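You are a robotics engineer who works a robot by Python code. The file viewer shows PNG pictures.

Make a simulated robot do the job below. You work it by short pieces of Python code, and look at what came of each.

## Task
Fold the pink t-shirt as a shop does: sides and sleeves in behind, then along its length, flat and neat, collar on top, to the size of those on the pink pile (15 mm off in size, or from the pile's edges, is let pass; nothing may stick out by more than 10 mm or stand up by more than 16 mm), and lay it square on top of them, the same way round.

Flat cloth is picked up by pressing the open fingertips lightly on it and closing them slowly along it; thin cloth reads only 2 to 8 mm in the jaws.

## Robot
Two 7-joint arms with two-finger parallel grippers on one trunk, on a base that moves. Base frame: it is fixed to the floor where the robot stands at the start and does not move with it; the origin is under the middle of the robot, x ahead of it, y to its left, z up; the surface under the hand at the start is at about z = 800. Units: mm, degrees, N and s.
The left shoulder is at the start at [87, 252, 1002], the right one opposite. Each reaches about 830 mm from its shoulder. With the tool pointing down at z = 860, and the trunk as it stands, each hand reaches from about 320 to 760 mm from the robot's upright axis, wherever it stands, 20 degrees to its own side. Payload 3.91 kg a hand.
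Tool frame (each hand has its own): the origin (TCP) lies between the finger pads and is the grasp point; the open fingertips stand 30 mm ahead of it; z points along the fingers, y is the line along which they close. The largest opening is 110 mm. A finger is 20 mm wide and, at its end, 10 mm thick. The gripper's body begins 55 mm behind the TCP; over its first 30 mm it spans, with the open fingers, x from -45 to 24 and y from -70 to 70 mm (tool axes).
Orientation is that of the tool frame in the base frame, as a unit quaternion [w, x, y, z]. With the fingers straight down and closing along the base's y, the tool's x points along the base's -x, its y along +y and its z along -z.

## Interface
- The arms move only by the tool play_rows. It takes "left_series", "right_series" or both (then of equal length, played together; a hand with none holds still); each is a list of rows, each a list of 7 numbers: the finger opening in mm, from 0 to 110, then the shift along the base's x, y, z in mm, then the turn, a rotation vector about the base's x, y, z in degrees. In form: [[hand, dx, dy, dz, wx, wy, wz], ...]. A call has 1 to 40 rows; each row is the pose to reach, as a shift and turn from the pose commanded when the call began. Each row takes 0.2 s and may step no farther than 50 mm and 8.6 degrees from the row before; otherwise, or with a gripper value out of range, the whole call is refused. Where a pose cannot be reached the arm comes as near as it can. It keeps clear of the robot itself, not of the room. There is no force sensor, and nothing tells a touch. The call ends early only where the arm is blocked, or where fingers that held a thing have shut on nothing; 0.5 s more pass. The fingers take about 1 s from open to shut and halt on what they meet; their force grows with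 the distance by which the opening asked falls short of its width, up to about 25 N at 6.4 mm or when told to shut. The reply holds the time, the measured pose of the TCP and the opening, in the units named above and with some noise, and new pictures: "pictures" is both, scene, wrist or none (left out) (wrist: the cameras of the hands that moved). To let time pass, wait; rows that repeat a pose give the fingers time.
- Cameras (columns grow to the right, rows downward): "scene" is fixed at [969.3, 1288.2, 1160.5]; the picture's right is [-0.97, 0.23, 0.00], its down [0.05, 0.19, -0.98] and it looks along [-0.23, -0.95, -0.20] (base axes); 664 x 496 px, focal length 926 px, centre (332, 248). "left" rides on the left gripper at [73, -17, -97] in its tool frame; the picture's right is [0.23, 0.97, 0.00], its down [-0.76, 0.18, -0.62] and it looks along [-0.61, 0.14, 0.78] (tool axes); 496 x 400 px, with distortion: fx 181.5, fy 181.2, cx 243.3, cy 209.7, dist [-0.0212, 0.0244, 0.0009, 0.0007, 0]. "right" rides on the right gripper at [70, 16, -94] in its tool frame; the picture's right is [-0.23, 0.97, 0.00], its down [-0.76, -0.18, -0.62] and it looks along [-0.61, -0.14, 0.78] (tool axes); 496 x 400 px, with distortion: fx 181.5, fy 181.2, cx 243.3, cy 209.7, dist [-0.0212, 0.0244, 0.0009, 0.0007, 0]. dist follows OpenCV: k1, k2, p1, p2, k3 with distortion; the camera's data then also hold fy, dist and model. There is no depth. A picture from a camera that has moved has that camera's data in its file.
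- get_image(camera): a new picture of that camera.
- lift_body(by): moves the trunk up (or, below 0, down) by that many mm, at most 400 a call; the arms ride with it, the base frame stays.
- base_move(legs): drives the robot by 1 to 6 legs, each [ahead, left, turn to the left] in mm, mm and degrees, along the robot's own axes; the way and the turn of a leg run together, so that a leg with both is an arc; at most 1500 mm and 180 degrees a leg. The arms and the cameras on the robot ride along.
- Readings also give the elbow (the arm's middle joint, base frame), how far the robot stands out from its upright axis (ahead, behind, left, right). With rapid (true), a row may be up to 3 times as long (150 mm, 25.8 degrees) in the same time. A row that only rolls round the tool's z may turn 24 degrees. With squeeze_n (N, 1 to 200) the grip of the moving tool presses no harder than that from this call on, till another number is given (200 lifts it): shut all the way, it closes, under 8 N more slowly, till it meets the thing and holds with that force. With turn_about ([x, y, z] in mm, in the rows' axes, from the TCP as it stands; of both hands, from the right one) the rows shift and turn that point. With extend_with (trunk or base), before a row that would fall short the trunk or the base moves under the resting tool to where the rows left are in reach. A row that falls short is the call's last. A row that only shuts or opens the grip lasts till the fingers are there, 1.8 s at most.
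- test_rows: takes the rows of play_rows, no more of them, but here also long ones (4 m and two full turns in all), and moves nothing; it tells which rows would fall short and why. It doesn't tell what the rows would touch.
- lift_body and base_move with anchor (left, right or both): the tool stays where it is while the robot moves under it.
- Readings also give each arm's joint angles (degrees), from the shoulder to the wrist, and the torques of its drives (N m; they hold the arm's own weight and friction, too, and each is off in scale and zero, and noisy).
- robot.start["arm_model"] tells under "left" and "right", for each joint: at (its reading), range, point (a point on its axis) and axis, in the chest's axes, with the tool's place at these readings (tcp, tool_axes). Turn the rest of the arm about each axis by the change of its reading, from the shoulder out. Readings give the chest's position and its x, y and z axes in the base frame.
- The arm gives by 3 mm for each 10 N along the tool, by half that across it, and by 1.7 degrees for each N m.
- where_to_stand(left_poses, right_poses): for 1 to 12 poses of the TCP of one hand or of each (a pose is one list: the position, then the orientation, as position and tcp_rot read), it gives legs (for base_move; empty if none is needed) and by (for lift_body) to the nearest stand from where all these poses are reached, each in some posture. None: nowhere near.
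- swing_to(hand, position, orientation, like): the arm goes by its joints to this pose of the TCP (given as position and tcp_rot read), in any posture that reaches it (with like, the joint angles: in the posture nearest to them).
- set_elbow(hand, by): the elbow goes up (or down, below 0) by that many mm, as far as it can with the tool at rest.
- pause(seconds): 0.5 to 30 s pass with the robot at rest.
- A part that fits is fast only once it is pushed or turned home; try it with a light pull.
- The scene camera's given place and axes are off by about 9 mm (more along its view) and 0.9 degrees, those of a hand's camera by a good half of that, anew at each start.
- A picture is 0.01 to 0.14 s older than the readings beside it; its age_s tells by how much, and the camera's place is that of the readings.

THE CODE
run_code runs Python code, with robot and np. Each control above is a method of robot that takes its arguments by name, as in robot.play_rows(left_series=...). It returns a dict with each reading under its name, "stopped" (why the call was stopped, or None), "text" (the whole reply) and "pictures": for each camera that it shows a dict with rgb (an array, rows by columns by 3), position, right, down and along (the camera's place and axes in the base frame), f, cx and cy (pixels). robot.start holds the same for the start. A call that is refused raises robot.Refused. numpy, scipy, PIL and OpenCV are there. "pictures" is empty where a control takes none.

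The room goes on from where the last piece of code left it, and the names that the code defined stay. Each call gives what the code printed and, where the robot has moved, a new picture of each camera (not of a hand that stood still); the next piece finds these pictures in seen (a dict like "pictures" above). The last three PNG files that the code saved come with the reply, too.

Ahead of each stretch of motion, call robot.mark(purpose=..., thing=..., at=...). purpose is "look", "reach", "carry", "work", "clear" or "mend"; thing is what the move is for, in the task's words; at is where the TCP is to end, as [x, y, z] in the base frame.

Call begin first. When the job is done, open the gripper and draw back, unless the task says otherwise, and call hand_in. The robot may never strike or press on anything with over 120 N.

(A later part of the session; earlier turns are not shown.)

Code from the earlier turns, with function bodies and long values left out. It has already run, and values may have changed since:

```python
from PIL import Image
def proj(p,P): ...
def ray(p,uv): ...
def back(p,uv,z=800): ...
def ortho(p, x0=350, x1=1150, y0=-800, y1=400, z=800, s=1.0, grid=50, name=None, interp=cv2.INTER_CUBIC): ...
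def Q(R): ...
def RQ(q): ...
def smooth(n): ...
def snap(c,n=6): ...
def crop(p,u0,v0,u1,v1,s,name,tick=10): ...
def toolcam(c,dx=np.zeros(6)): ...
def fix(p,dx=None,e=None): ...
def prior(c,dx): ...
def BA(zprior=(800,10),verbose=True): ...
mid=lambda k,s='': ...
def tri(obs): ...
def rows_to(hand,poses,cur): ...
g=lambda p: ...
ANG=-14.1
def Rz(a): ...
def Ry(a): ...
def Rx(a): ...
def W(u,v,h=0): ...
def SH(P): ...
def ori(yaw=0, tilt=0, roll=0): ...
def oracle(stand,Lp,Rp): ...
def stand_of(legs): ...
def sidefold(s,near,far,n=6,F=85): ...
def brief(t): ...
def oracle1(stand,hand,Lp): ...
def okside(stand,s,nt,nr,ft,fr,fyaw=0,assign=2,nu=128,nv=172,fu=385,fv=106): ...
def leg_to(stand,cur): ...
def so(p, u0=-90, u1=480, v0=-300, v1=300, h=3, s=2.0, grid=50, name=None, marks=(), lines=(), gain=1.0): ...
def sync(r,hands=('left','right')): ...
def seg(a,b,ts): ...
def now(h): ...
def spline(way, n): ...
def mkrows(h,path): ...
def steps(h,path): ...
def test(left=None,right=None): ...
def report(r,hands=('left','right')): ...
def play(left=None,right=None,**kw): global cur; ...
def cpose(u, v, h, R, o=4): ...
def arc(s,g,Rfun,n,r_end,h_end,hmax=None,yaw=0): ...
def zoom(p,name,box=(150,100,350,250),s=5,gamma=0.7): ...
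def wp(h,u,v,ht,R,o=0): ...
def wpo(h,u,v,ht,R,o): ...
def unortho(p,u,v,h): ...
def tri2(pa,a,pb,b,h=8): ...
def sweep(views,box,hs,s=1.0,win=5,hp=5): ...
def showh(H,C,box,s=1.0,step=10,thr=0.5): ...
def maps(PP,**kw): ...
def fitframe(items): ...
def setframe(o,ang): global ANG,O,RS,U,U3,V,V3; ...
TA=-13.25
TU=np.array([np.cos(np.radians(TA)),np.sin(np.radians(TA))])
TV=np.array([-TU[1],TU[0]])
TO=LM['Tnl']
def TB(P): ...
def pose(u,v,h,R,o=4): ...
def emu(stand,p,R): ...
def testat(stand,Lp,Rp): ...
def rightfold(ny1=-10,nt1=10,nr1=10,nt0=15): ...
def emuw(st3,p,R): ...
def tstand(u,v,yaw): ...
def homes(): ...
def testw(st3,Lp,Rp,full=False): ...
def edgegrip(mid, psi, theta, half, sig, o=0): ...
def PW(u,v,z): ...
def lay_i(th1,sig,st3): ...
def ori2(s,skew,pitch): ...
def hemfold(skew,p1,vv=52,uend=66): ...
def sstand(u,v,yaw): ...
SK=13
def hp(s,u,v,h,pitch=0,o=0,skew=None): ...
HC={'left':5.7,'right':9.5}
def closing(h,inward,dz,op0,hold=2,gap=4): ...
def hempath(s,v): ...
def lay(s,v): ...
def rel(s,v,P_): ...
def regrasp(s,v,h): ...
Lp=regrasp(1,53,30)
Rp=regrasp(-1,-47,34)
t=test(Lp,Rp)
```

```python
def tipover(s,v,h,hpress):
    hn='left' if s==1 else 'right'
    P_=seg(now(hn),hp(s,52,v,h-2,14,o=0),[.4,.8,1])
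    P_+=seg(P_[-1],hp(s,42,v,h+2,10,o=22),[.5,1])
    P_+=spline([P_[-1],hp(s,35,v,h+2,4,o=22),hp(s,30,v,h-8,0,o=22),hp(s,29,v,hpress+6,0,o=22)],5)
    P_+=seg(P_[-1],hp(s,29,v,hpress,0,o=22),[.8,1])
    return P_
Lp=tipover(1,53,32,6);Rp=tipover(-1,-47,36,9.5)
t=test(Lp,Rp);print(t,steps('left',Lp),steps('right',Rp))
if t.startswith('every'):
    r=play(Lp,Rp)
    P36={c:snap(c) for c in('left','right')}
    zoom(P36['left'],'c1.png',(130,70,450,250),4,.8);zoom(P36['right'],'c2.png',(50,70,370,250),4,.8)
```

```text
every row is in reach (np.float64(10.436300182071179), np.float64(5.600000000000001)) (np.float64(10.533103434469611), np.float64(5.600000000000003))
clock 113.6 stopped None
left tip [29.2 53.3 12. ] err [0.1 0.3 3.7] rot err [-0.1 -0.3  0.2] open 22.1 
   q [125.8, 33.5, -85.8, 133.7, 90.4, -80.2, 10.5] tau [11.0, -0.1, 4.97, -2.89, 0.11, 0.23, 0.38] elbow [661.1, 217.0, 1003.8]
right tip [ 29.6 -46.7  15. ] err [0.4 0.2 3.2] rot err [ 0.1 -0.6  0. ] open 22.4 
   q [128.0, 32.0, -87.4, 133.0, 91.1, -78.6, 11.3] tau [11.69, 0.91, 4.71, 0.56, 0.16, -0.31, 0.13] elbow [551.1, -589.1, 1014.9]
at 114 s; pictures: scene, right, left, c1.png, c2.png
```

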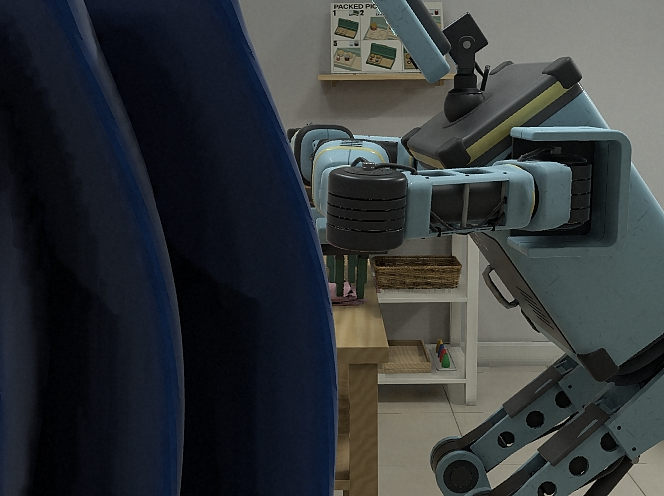

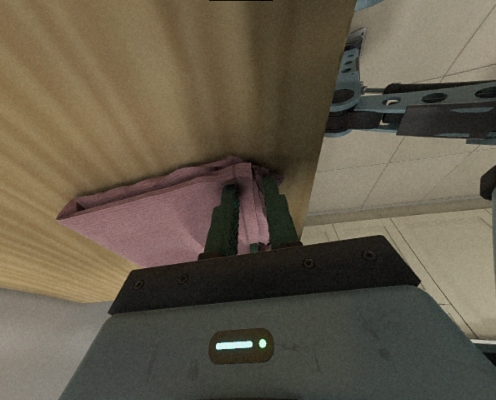

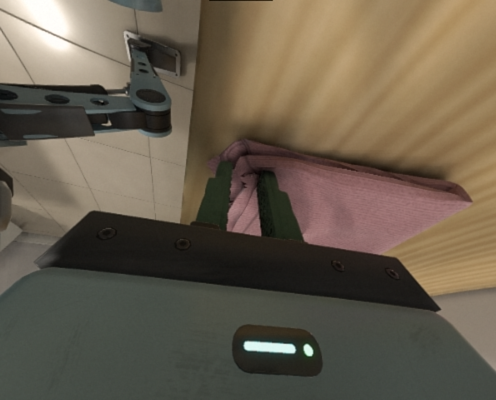

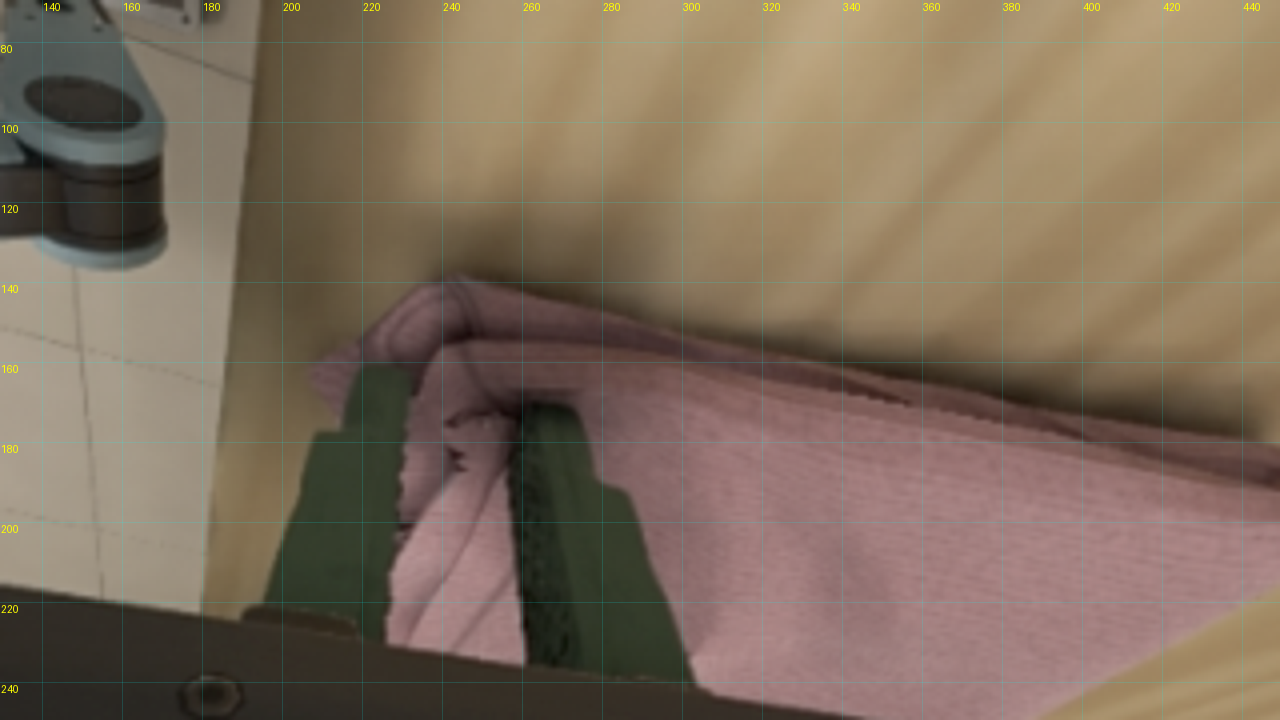

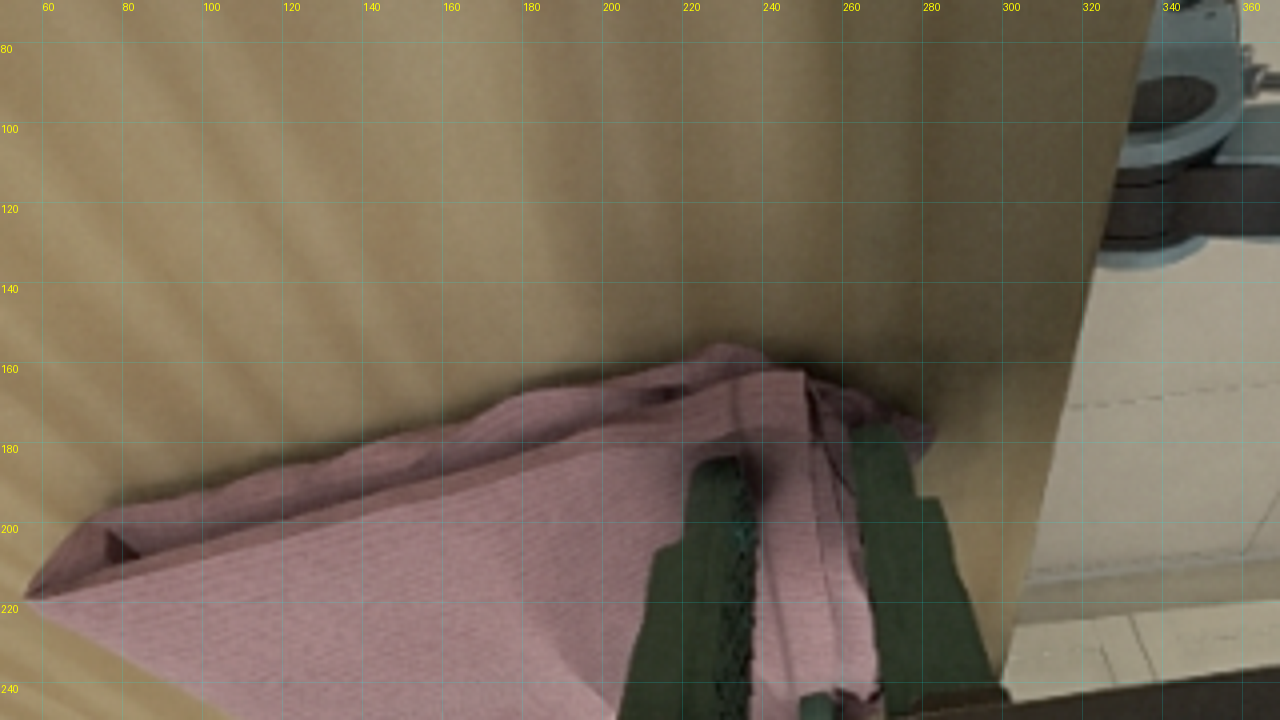

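```python
robot.mark(purpose='work',thing='length fold of the pink t-shirt, pressed flat',at=list(map(float,hp(1,150,62,12)[1])))
Lp=spline([now('left'),hp(1,29,53,45,o=22),hp(1,70,60,85,o=40),hp(1,130,64,90,o=60)],9)
Rp=spline([now('right'),hp(-1,29,-47,48,o=22),hp(-1,70,-52,88,o=40),hp(-1,130,-55,93,o=60)],9)
t=test(Lp,Rp);print(t,steps('left',Lp),steps('right',Rp))
if t.startswith('every'):
    r=play(Lp,Rp)
    P37={c:snap(c) for c in('left','right')}
    maps(P37,s=3.5,u0=-30,u1=240,v0=-130,v1=130,h=24,gain=1.4)
    Sx=snap('scene',4);crop(Sx,320,255,400,320,10,'c3.png')
    print(SH(fix(P37['left'])['position']),SH(fix(P37['right'])['position']))
```

```text
every row is in reach (np.float64(24.474767546941646), np.float64(0.0)) (np.float64(24.281272021471974), np.float64(0.0))
clock 115.7 stopped None
left tip [130.3  64.2  92.3] err [0.6 0.1 0. ] rot err [0.  0.4 0.2] open 60.1 
   q [132.0, 32.5, -79.6, 111.8, 102.7, -88.0, -9.0] tau [15.8, -0.49, 9.2, -4.07, -0.03, 0.32, 0.33] elbow [660.0, 213.0, 1039.9]
right tip [130.2 -54.9  95.6] err [0.3 0.  0.3] rot err [0.1 0.1 0.3] open 60.4 
   q [133.4, 31.0, -80.7, 111.1, 103.2, -87.0, -8.5] tau [15.83, 0.57, 8.31, -0.78, -0.14, -0.08, 0.04] elbow [551.0, -584.0, 1047.1]
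[115.67340105 158.12607148 201.05158241] [ 112.94540686 -163.74458399  206.81071602]
at 116 s; pictures: scene, right, left, c1.png, c2.png, c3.png
```

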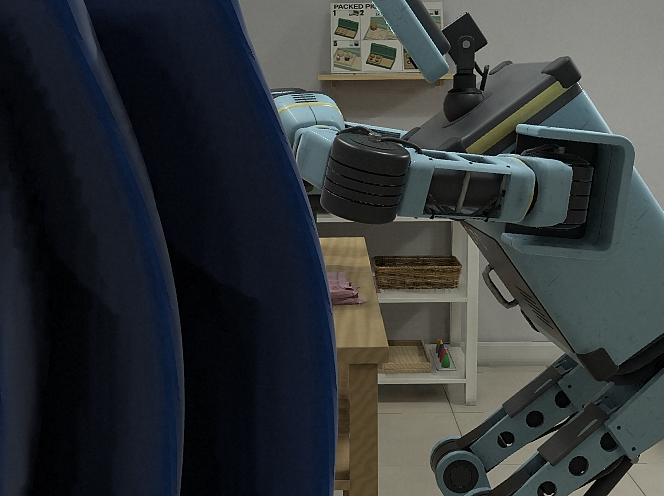

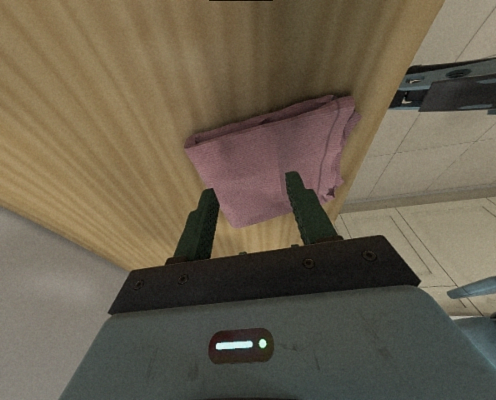

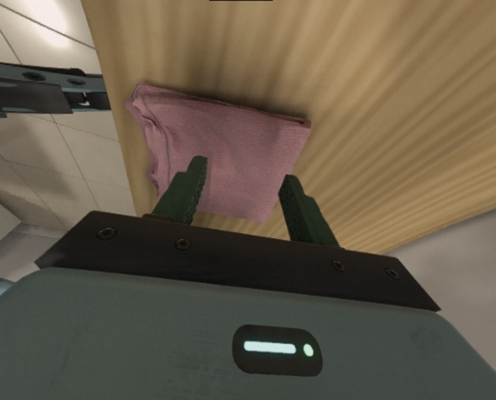

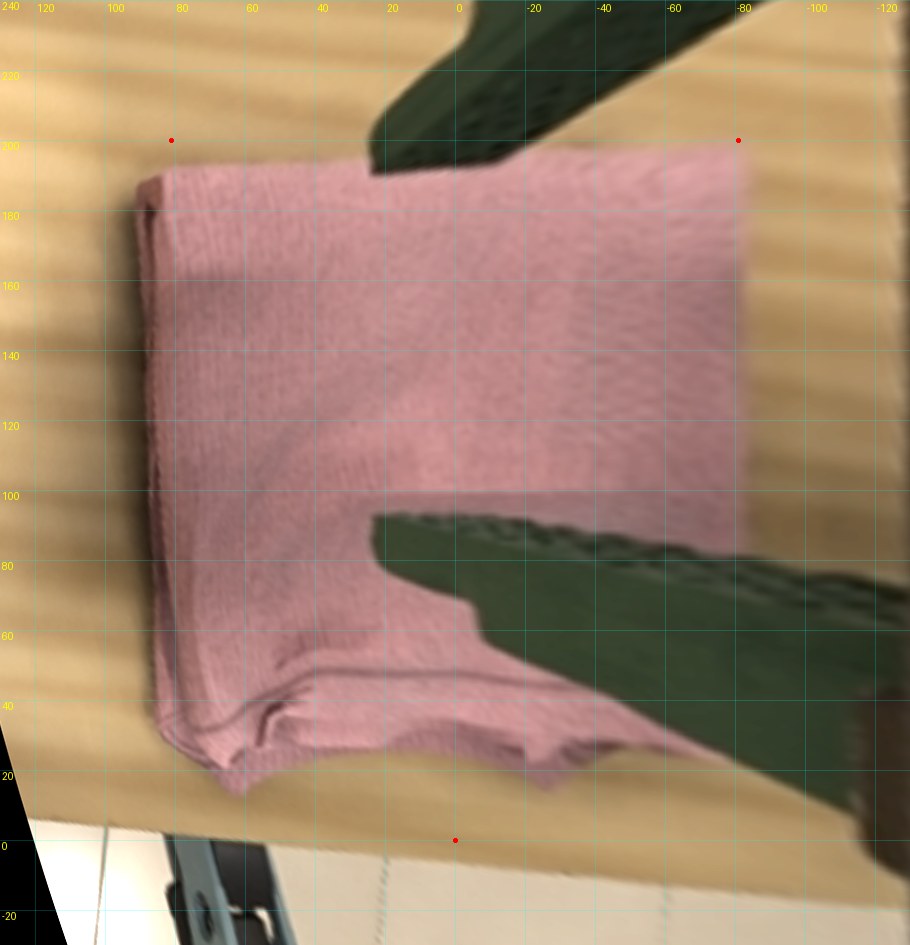

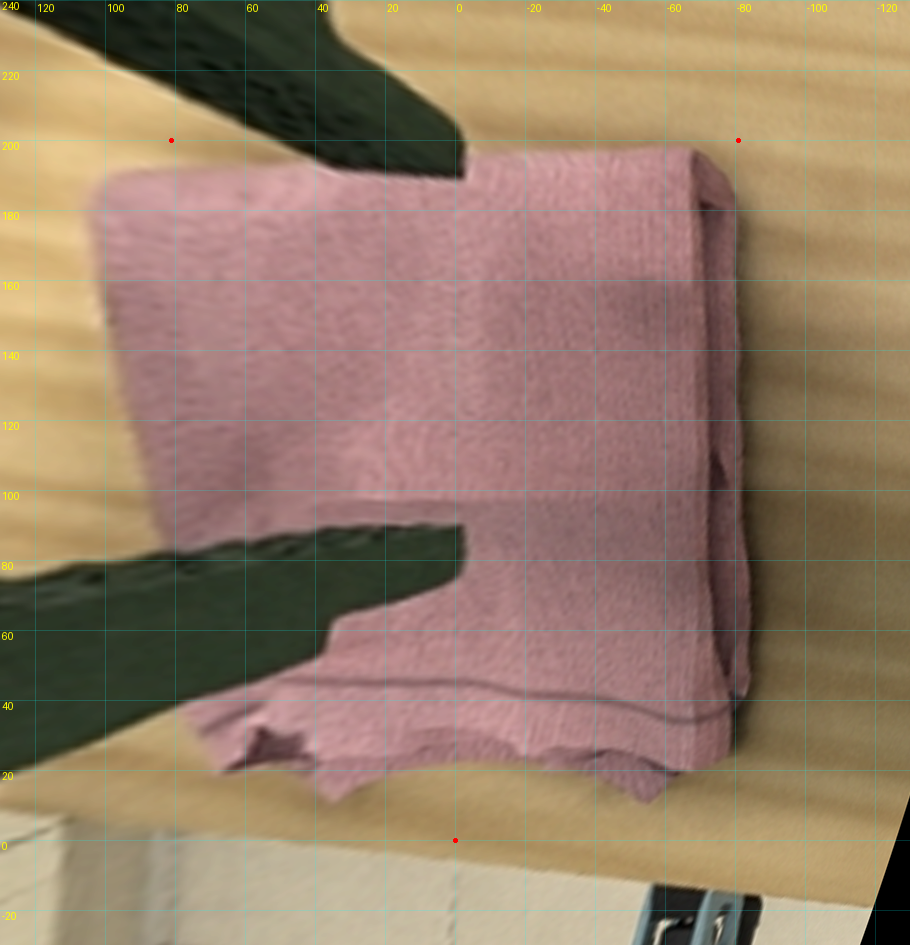

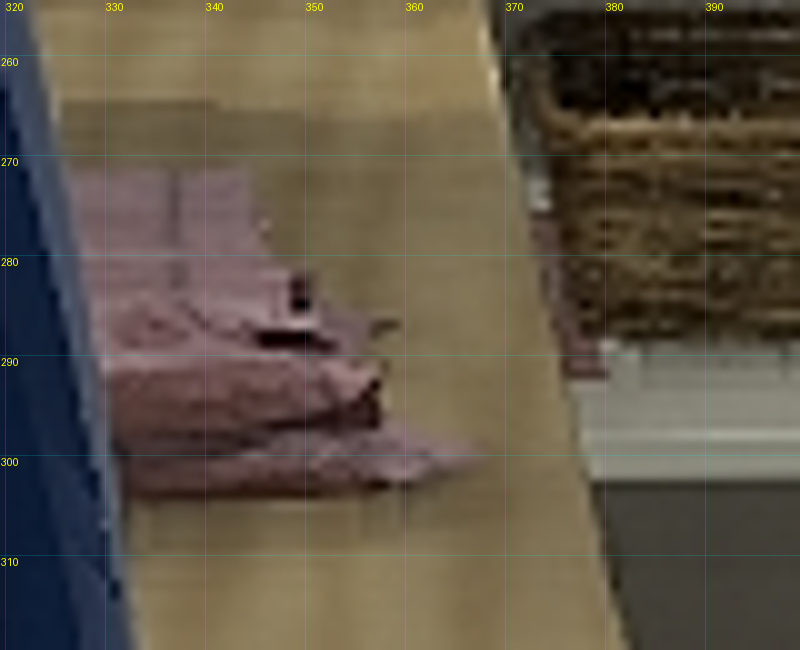

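```python
Lp=spline([now('left'),hp(1,147,70,50,o=60),hp(1,147,70,14,o=60)],6);Rp=spline([now('right'),hp(-1,150,-58,53,o=60),hp(-1,150,-58,17,o=60)],6)
Lp+=seg(Lp[-1],hp(1,147,70,6.5,o=60),[.7,1]);Rp+=seg(Rp[-1],hp(-1,150,-58,10,o=60),[.7,1])
t=test(Lp,Rp);print(t,steps('left',Lp),steps('right',Rp))
if t.startswith('every'):
    r=play(Lp,Rp)
    P38={c:snap(c) for c in('left','right')}
    maps(P38,s=3.5,u0=-30,u1=240,v0=-130,v1=130,h=12,gain=1.4)
```

```text
every row is in reach (np.float64(15.843083771498927), np.float64(0.0)) (np.float64(15.959902325142709), np.float64(0.0))
clock 117.5 stopped None
left tip [147.3  69.6  11.5] err [ 0.2 -0.4  2.7] rot err [-0.1 -0.2  0.2] open 60.1 
   q [124.4, 33.9, -85.1, 111.6, 93.3, -81.5, -12.3] tau [13.2, -0.12, 6.4, -1.91, 0.3, -0.13, 0.38] elbow [659.9, 219.0, 997.9]
right tip [150.2 -57.6  15.3] err [0.2 0.2 3. ] rot err [ 0.3 -0.2  0.2] open 60.1 
   q [125.8, 31.7, -86.1, 109.9, 94.1, -80.7, -12.0] tau [13.89, 1.08, 6.22, 0.55, -0.11, -0.28, 0.03] elbow [553.1, -588.1, 1005.1]
at 118 s; pictures: scene, right, left, c1.png, c2.png
```

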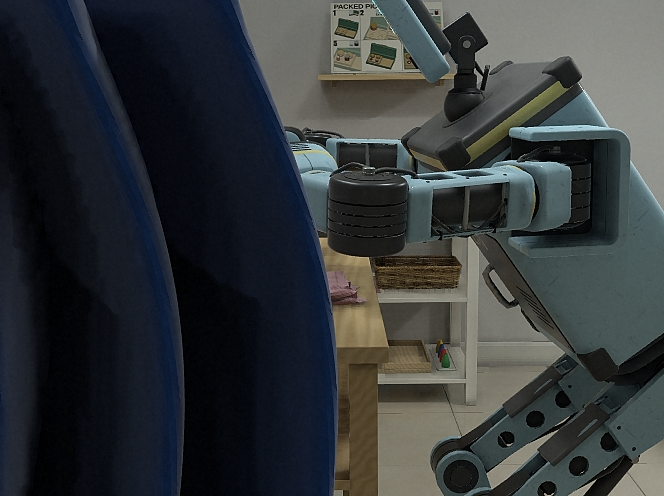

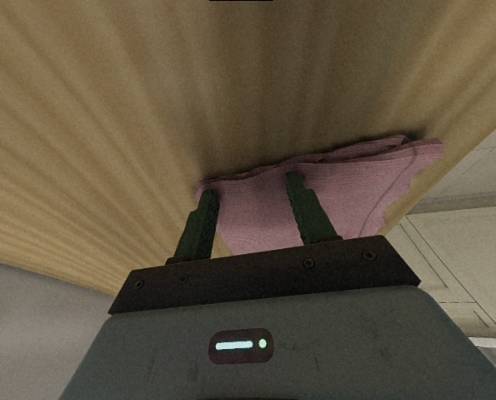

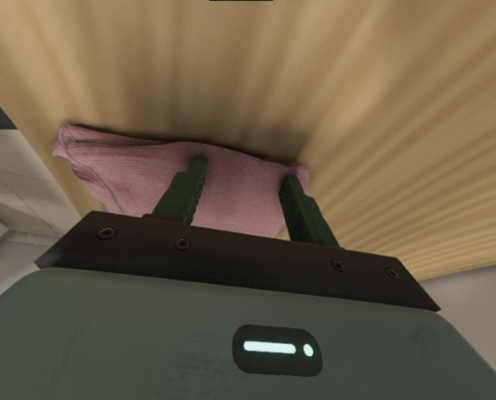

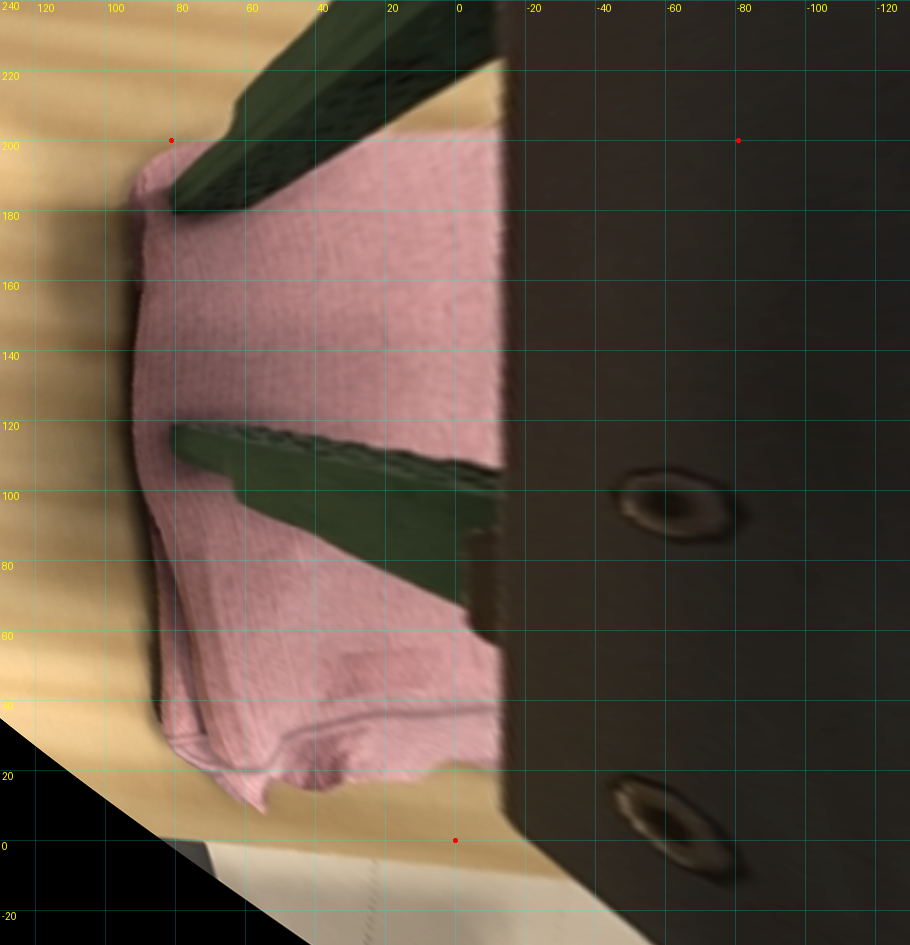

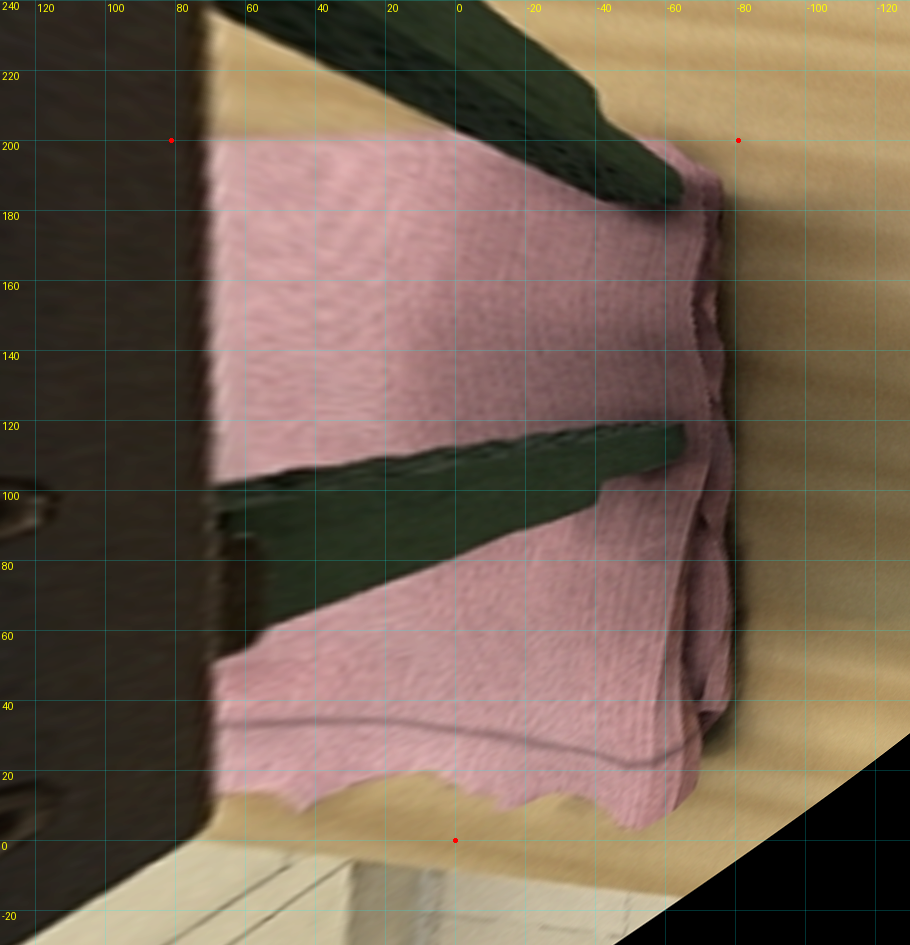

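```python
o0=W(1.5,3)[:2];a0=ANG+1.3
tb=TB(o0);o1=TO+(-60)*TU+tb[1]*TV;a1=TA
print(tb,o0,o1,a1-a0)
def rigid(w,t):
    o,p,R=w;Rt=Rz((a1-a0)*t);c0=np.array([*o0,0]);c1=np.array([*(o0+(o1-o0)*t),0])
    return (o,Rt.apply(p-c0)+c1,Rt*R)
robot.mark(purpose='carry',thing='folded pink t-shirt, slid to the table edge',at=list(map(float,rigid(now('left'),1)[1])))
ts=smooth(12)
Lp=[rigid(now('left'),t) for t in ts];Rp=[rigid(now('right'),t) for t in ts]
up=lambda w,d,o=None:(w[0] if o is None else o,w[1]+np.array(d),w[2])
Lp+=seg(Lp[-1],up(Lp[-1],[0,0,95]),smooth(6));Rp+=seg(Rp[-1],up(Rp[-1],[0,0,95]),smooth(6))
t=test(Lp,Rp);print(t,steps('left',Lp),steps('right',Rp))
if t.startswith('every'):
    r=play(Lp,Rp)
    setframe(o1,a1);LMs=[(0,0),(198,82),(198,-82),(25,82),(25,-82)]
    P39={c:snap(c) for c in('left','right')}
    maps(P39,s=3.5,u0=-30,u1=240,v0=-130,v1=130,h=18,gain=1.4)
    Sx=snap('scene',6);crop(Sx,320,255,440,340,9,'c3.png')
    print(SH(fix(P39['left'])['position']),SH(fix(P39['right'])['position']))
```

```text
[  21.67779462 -307.60315052] [ 552.39439488 -178.53317932] [ 472.89092372 -159.81259686] -6.460284981025791
every row is in reach (np.float64(19.351851851851848), np.float64(0.6692077613446907)) (np.float64(19.351851851851848), np.float64(0.6692077613446911))
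clock 121.7 stopped None
left tip [ 72.   60.6 104.1] err [-0.3 -0.   0.4] rot err [ 0.2 -0.   0.2] open 60.1 
   q [133.8, 33.3, -77.4, 121.5, 106.3, -88.1, -6.0] tau [14.23, 0.35, 8.16, -4.51, -0.04, 0.37, 0.28] elbow [657.0, 217.0, 1050.1]
right tip [ 60.2 -66.8 107.6] err [-0.7  0.3  0.3] rot err [-0.  -0.2 -0.1] open 60.4 
   q [136.3, 34.9, -78.3, 126.1, 105.3, -86.2, 10.0] tau [14.5, 0.26, 7.19, -1.46, -0.23, 0.0, 0.08] elbow [534.9, -602.9, 1061.1]
[133.68969904 158.11281038 213.14086857] [ 125.80166955 -172.53362542  218.81450315]
at 122 s; pictures: scene, right, left, c1.png, c2.png, c3.png
```

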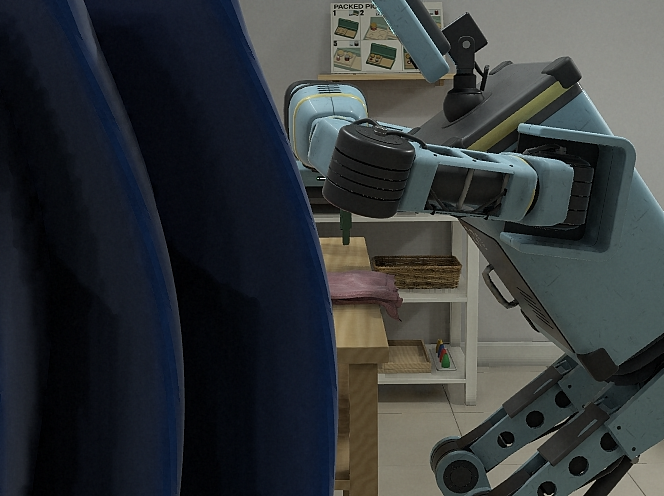

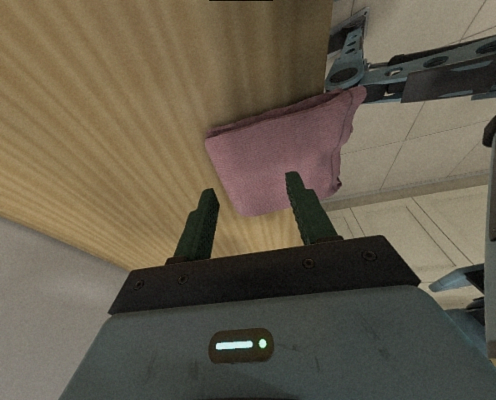

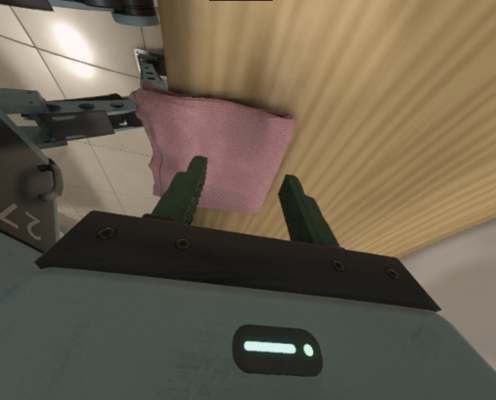

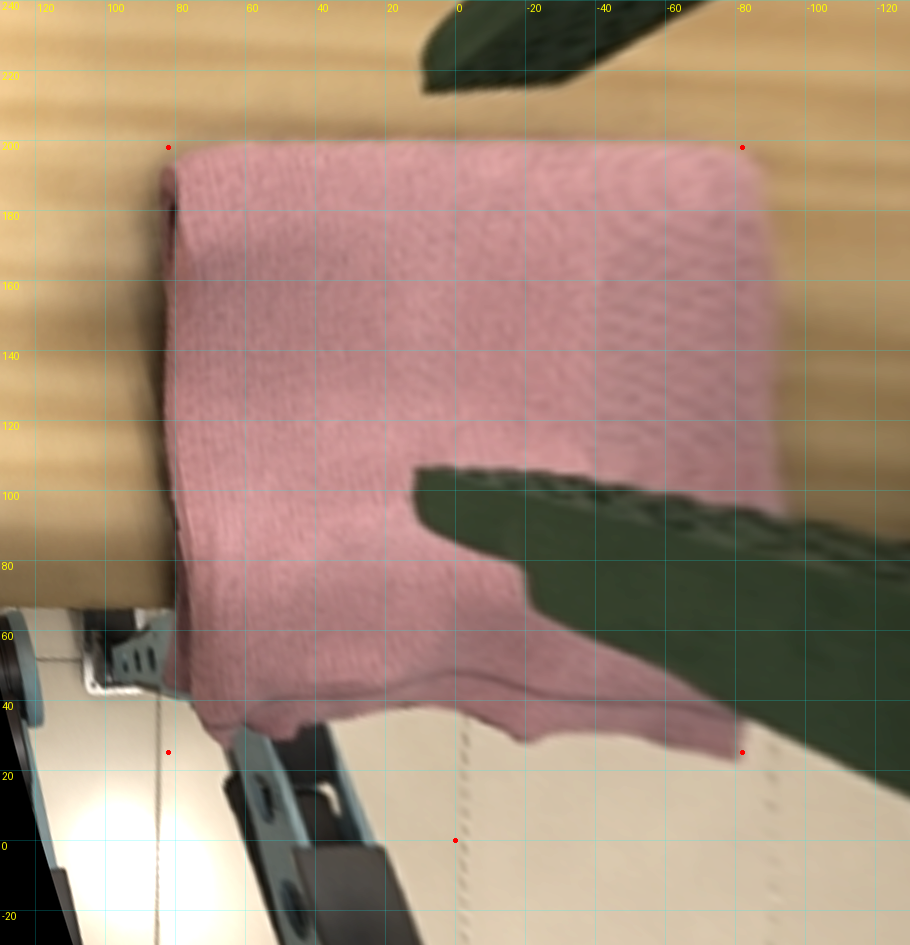

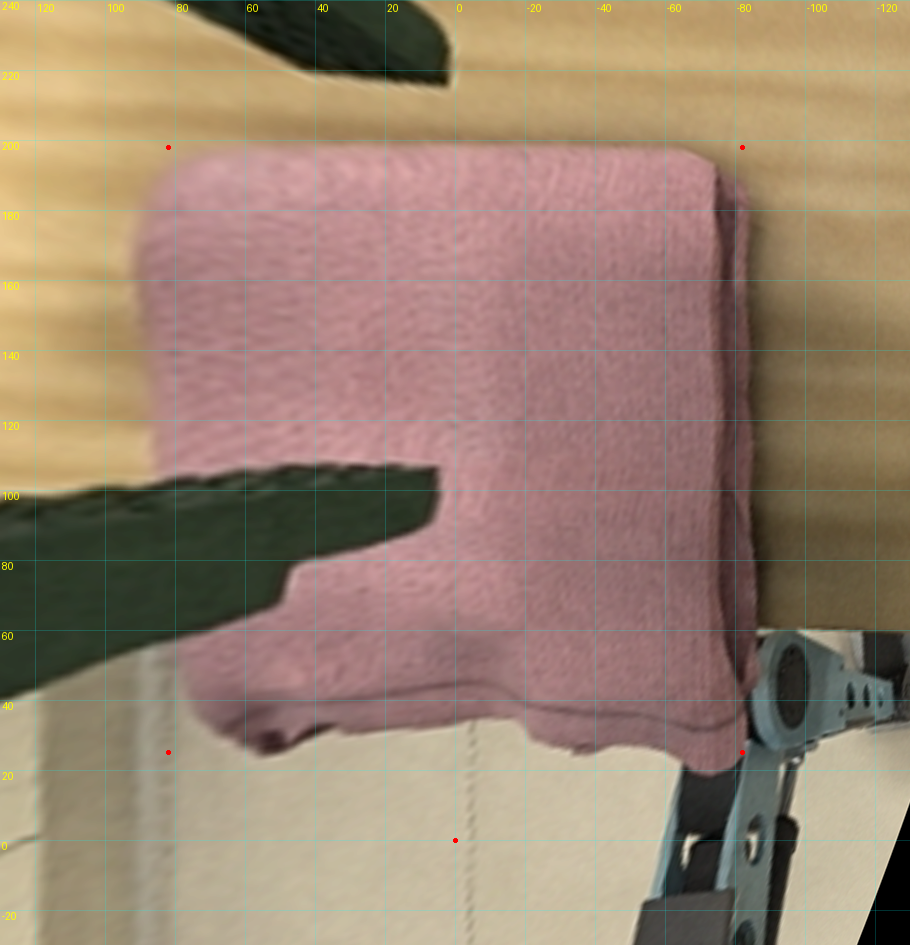

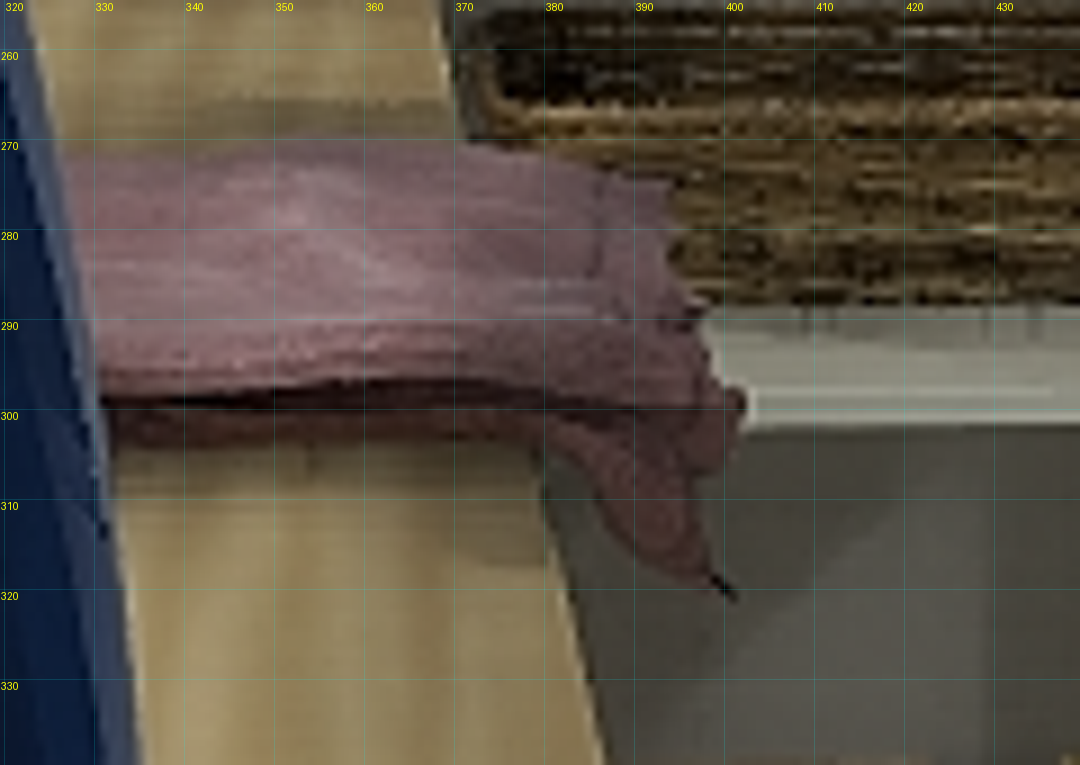

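```python
def lay_i(th1,sig,st3,half=57):
    G=[edgegrip(Rz(st3[2]).apply([520,0,1030])+[st3[0],st3[1],0],st3[2]+25,90,half,sig),
       edgegrip(PW(165,0,1015),88,min(th1,110),half,sig),edgegrip(PW(160,0,960),88,min(th1,118),half,sig),edgegrip(PW(100,0,905),88,th1,half,sig),edgegrip(PW(46,0,848),88,th1,half,sig),edgegrip(PW(15,0,875),88,th1,half,sig,o=24)]
    return [g[0] for g in G],[g[1] for g in G]
for sig in((40,-10),(35,-5),(30,0),(40,0)):
    print(sig)
    for yaw in(15,20,25,30):
        row=[]
        for v in(-640,-670,-700,-730,-760):
            s3=tstand(-288,v,yaw);t=testw(s3,*lay_i(130,sig,s3))
            row.append('ok' if t=='OK' else ('L' if 'left' in t else '-')+('R' if 'right' in t else '-'))
        print('  ',yaw,row)
```

```text
(40, -10)
   15 ['L-', '-R', '-R', '-R', '-R']
   20 ['L-', 'L-', 'ok', '-R', '-R']
   25 ['L-', 'L-', 'L-', 'ok', '-R']
   30 ['L-', 'L-', 'L-', 'L-', 'L-']
(35, -5)
   15 ['L-', '-R', '-R', '-R', '-R']
   20 ['L-', 'L-', '-R', '-R', '-R']
   25 ['L-', 'L-', 'L-', '-R', '-R']
   30 ['L-', 'L-', 'L-', 'L-', 'LR']
(30, 0)
   15 ['LR', '-R', '-R', '-R', 'LR']
   20 ['L-', 'LR', '-R', '-R', '-R']
   25 ['L-', 'L-', 'L-', 'LR', '-R']
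   30 ['L-', 'L-', 'L-', 'L-', 'LR']
(40, 0)
   15 ['LR', '-R', '-R', '-R', 'LR']
   20 ['L-', 'LR', '-R', '-R', '-R']
   25 ['L-', 'L-', 'L-', '-R', '-R']
   30 ['L-', 'L-', 'L-', 'L-', 'LR']
at 122 s; pictures: scene
```

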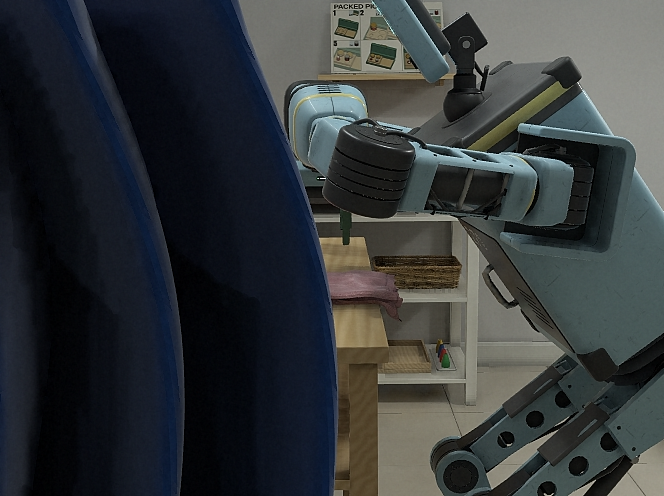

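```python
import inspect
pl=fix(snap('left',8));pr=fix(snap('right',8));ps=snap('scene',8)
so(pl,-60,260,-160,160,h=15,s=2.5,grid=20,name='a.png');so(pr,-60,260,-160,160,h=15,s=2.5,grid=20,name='b.png')
A=np.hstack([np.array(Image.open('a.png')),np.array(Image.open('b.png'))]);Image.fromarray(A).save('ab.png')
Image.fromarray(np.hstack([pl['rgb'],pr['rgb']])).resize((1984,800),Image.BICUBIC).save('raw.png')
Image.fromarray(ps['rgb']).resize((1328,992),Image.BICUBIC).save('sc.png')
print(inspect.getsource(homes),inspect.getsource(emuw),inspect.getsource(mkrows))
```

```text
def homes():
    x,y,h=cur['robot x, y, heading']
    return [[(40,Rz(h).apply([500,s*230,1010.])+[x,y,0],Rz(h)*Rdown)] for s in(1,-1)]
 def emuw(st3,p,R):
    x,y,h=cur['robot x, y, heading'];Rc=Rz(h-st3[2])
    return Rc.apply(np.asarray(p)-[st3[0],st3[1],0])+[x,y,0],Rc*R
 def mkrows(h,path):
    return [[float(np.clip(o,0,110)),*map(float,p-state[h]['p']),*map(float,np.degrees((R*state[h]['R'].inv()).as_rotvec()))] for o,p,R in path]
at 122 s; pictures: ab.png, raw.png, sc.png
```

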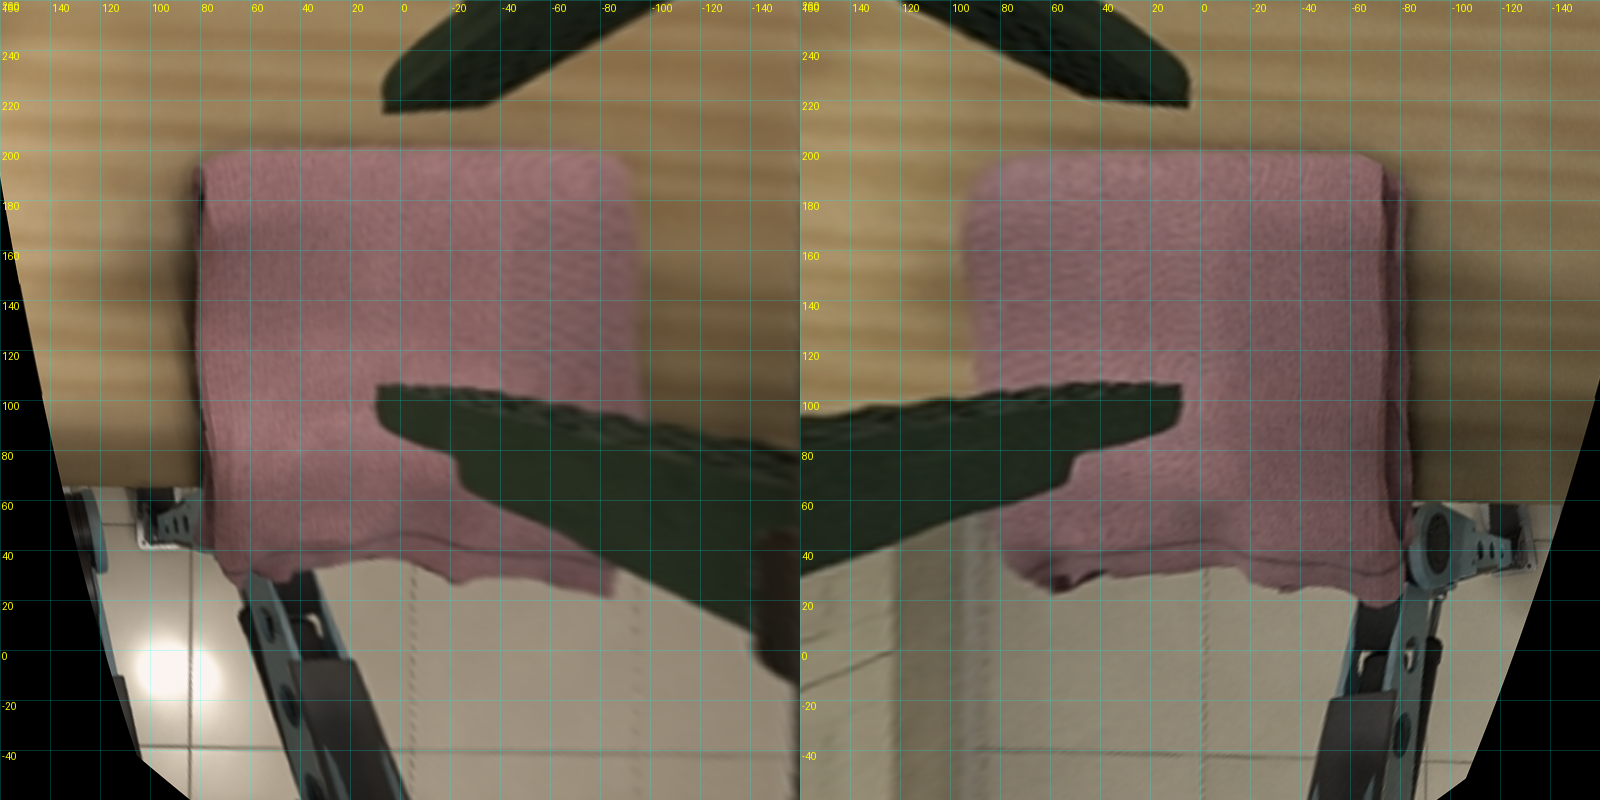

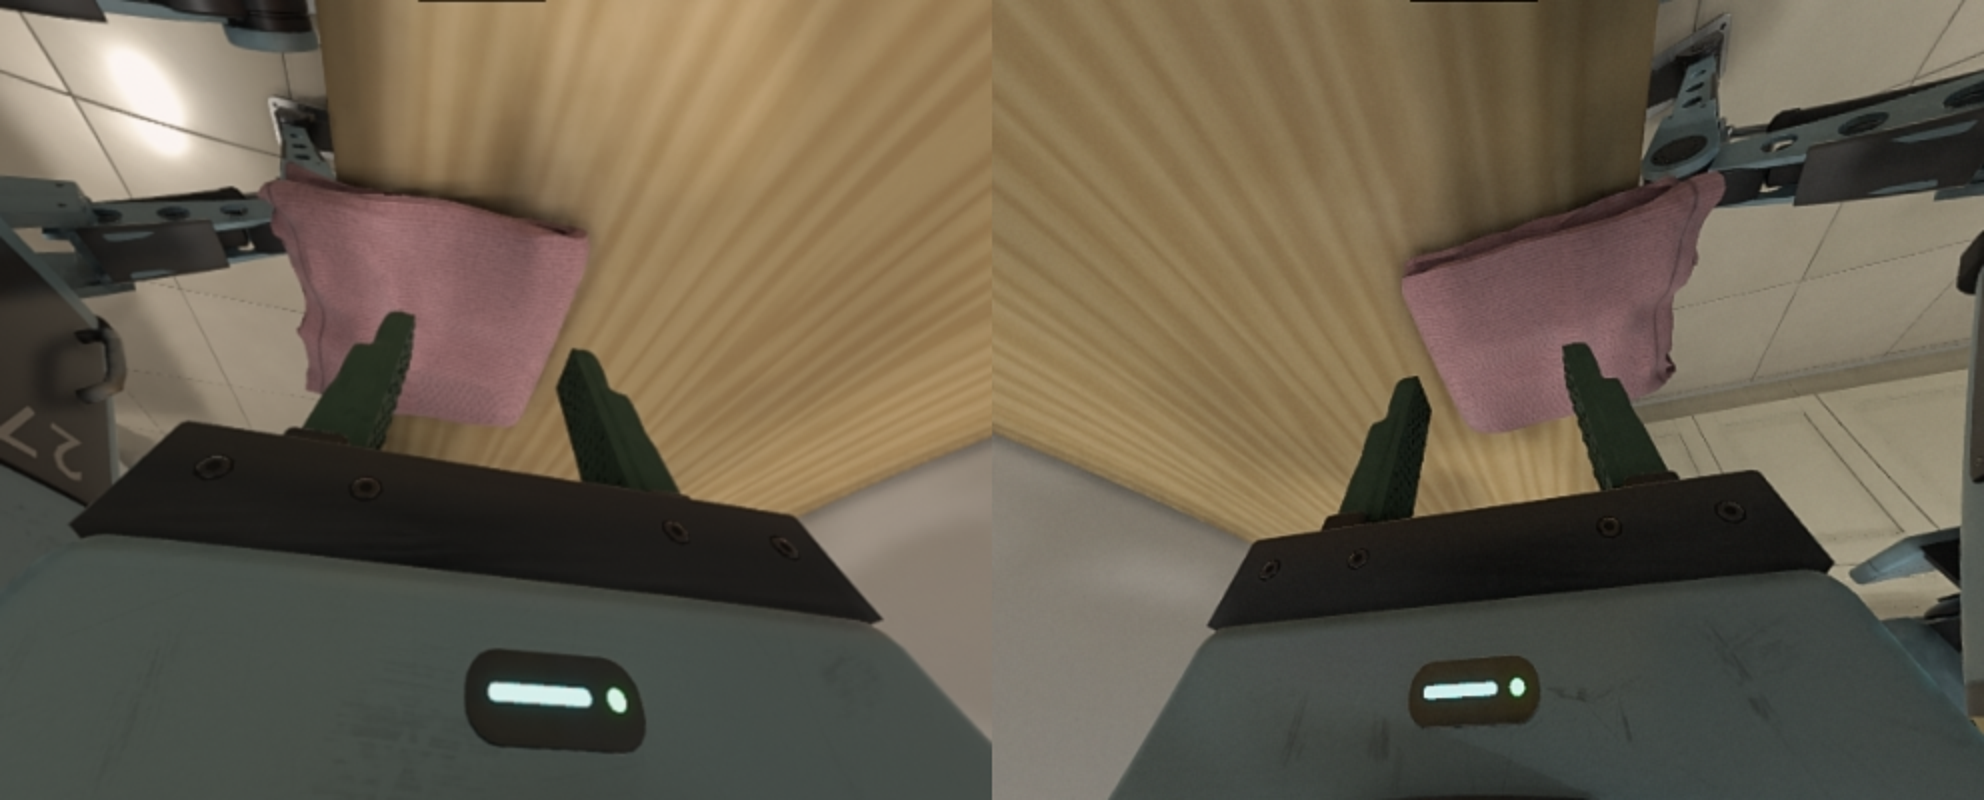

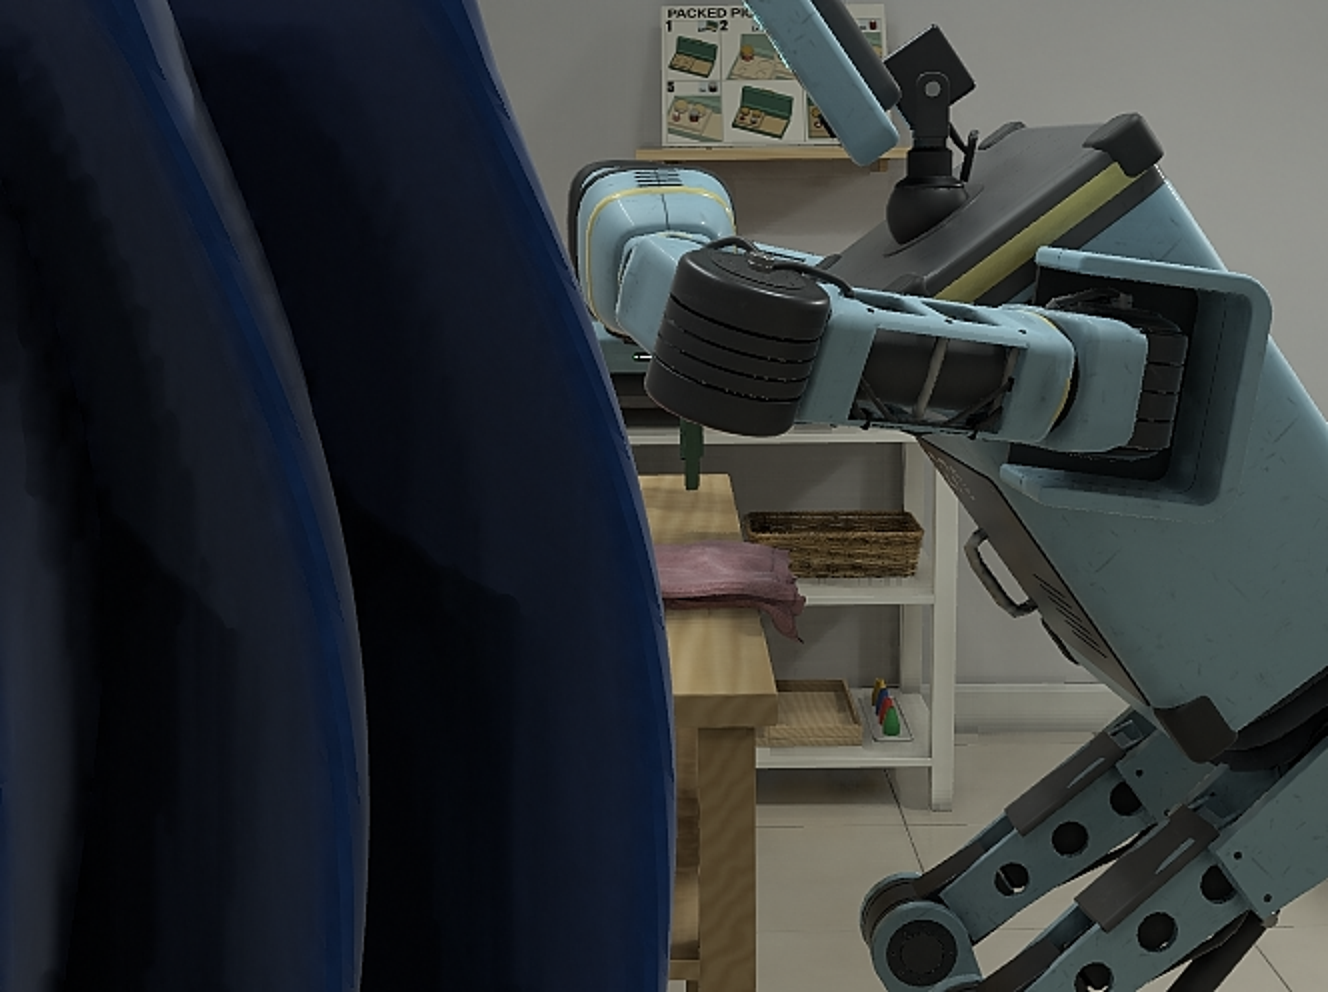

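```python
SIG=(40,-10)
def pickway(sig=SIG,th0=-25):
    G=[edgegrip(W(-60,0,40),ANG,30,57,sig,o=80),
       edgegrip(W(-10,0,-12),ANG,th0,57,sig,o=85),
       edgegrip(W(32,0,-8),ANG,th0,57,sig,o=85),
       edgegrip(W(47,0,8),ANG,0,57,sig,o=40),
       edgegrip(W(50,0,60),ANG,20,57,sig,o=0),
       edgegrip(W(110,0,170),ANG,70,57,sig,o=0),
       edgegrip(W(130,0,225),ANG,90,57,sig,o=0)]
    return [g[0] for g in G],[g[1] for g in G]
def test_from_now(st3,Lp,Rp,full=False):
    # as if the base had moved to st3 with the arms riding along
    A=[(o,*emuw(st3,p,R)) for o,p,R in Lp];B=[(o,*emuw(st3,p,R)) for o,p,R in Rp]
    t=test(A,B).replace('\n',' | ');return t if full else brief(t)
Lp,Rp=pickway()
for st in [(-500,-341,5),(-550,-341,5),(-600,-341,0),(-520,-300,0),(-560,-300,-5),(-520,-250,-10),(-560,-250,-10),(-500,-200,-15),(-550,-200,-15),(-600,-200,-15)]:
    print(st,test_from_now(tstand(*st),Lp,Rp))
```

```text
(-500, -341, 5) left: row 1, 2, 3, 4, 5 (row 1: joint 4 at its end (1 is at the shoulder); short by 49.0 || right: row 1, 2, 3, 4, 5 (row 1:  would meet the robot's body; short by 46.0
(-550, -341, 5) left: row 1, 2, 3 (row 1: joint 4 at its end (1 is at the shoulder); short by 34.0 || right: row 2, 3, 4 (row 2:  would meet the robot's body; short by 78.0
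(-600, -341, 0) right: row 2, 3, 4, 7 (row 2:  would meet the robot's body; short by 58.0
(-520, -300, 0) left: row 1, 2, 3, 4, 5 (row 1: joint 4 at its end (1 is at the shoulder); short by 45.0 || right: row 1, 2, 3, 4 (row 1:  would meet the robot's body; short by 37.0
(-560, -300, -5) left: row 1, 2, 3, 4, 5 (row 1: joint 4 at its end (1 is at the shoulder); short by 45.0 || right: row 2, 3, 4, 7 (row 2:  would meet the robot's body; short by 67.0
(-520, -250, -10) left: row 1, 2, 3, 4, 5, 6 (row 1: joint 4 at its end (1 is at the shoulder); short by 51.0 || right: row 1, 2, 3, 4 (row 1: joint 4 at its end (1 is at the shoulder); short by 16.0
(-560, -250, -10) left: row 1, 2, 3, 4, 5 (row 1: joint 4 at its end (1 is at the shoulder); short by 42.0 || right: row 2, 3, 4, 7 (row 2:  would meet the robot's body; short by 58.0
(-500, -200, -15) left: row 1, 2, 3, 4, 5, 6 (row 1: joint 4 at its end (1 is at the shoulder); short by 55.0 || right: row 1, 2, 3, 4 (row 1: joint 4 at its end (1 is at the shoulder); short by 36.0
(-550, -200, -15) left: row 1, 2, 3, 4, 5 (row 1: joint 4 at its end (1 is at the shoulder); short by 41.0 || right: row 2, 3, 4, 7 (row 2:  would meet the robot's body; short by 52.0
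(-600, -200, -15) left: row 1, 2 (row 1: joint 4 at its end (1 is at the shoulder); short by 36.0 || right: row 7 (row 7:  would meet the robot's body; short by 47.0
at 122 s; pictures: scene
```

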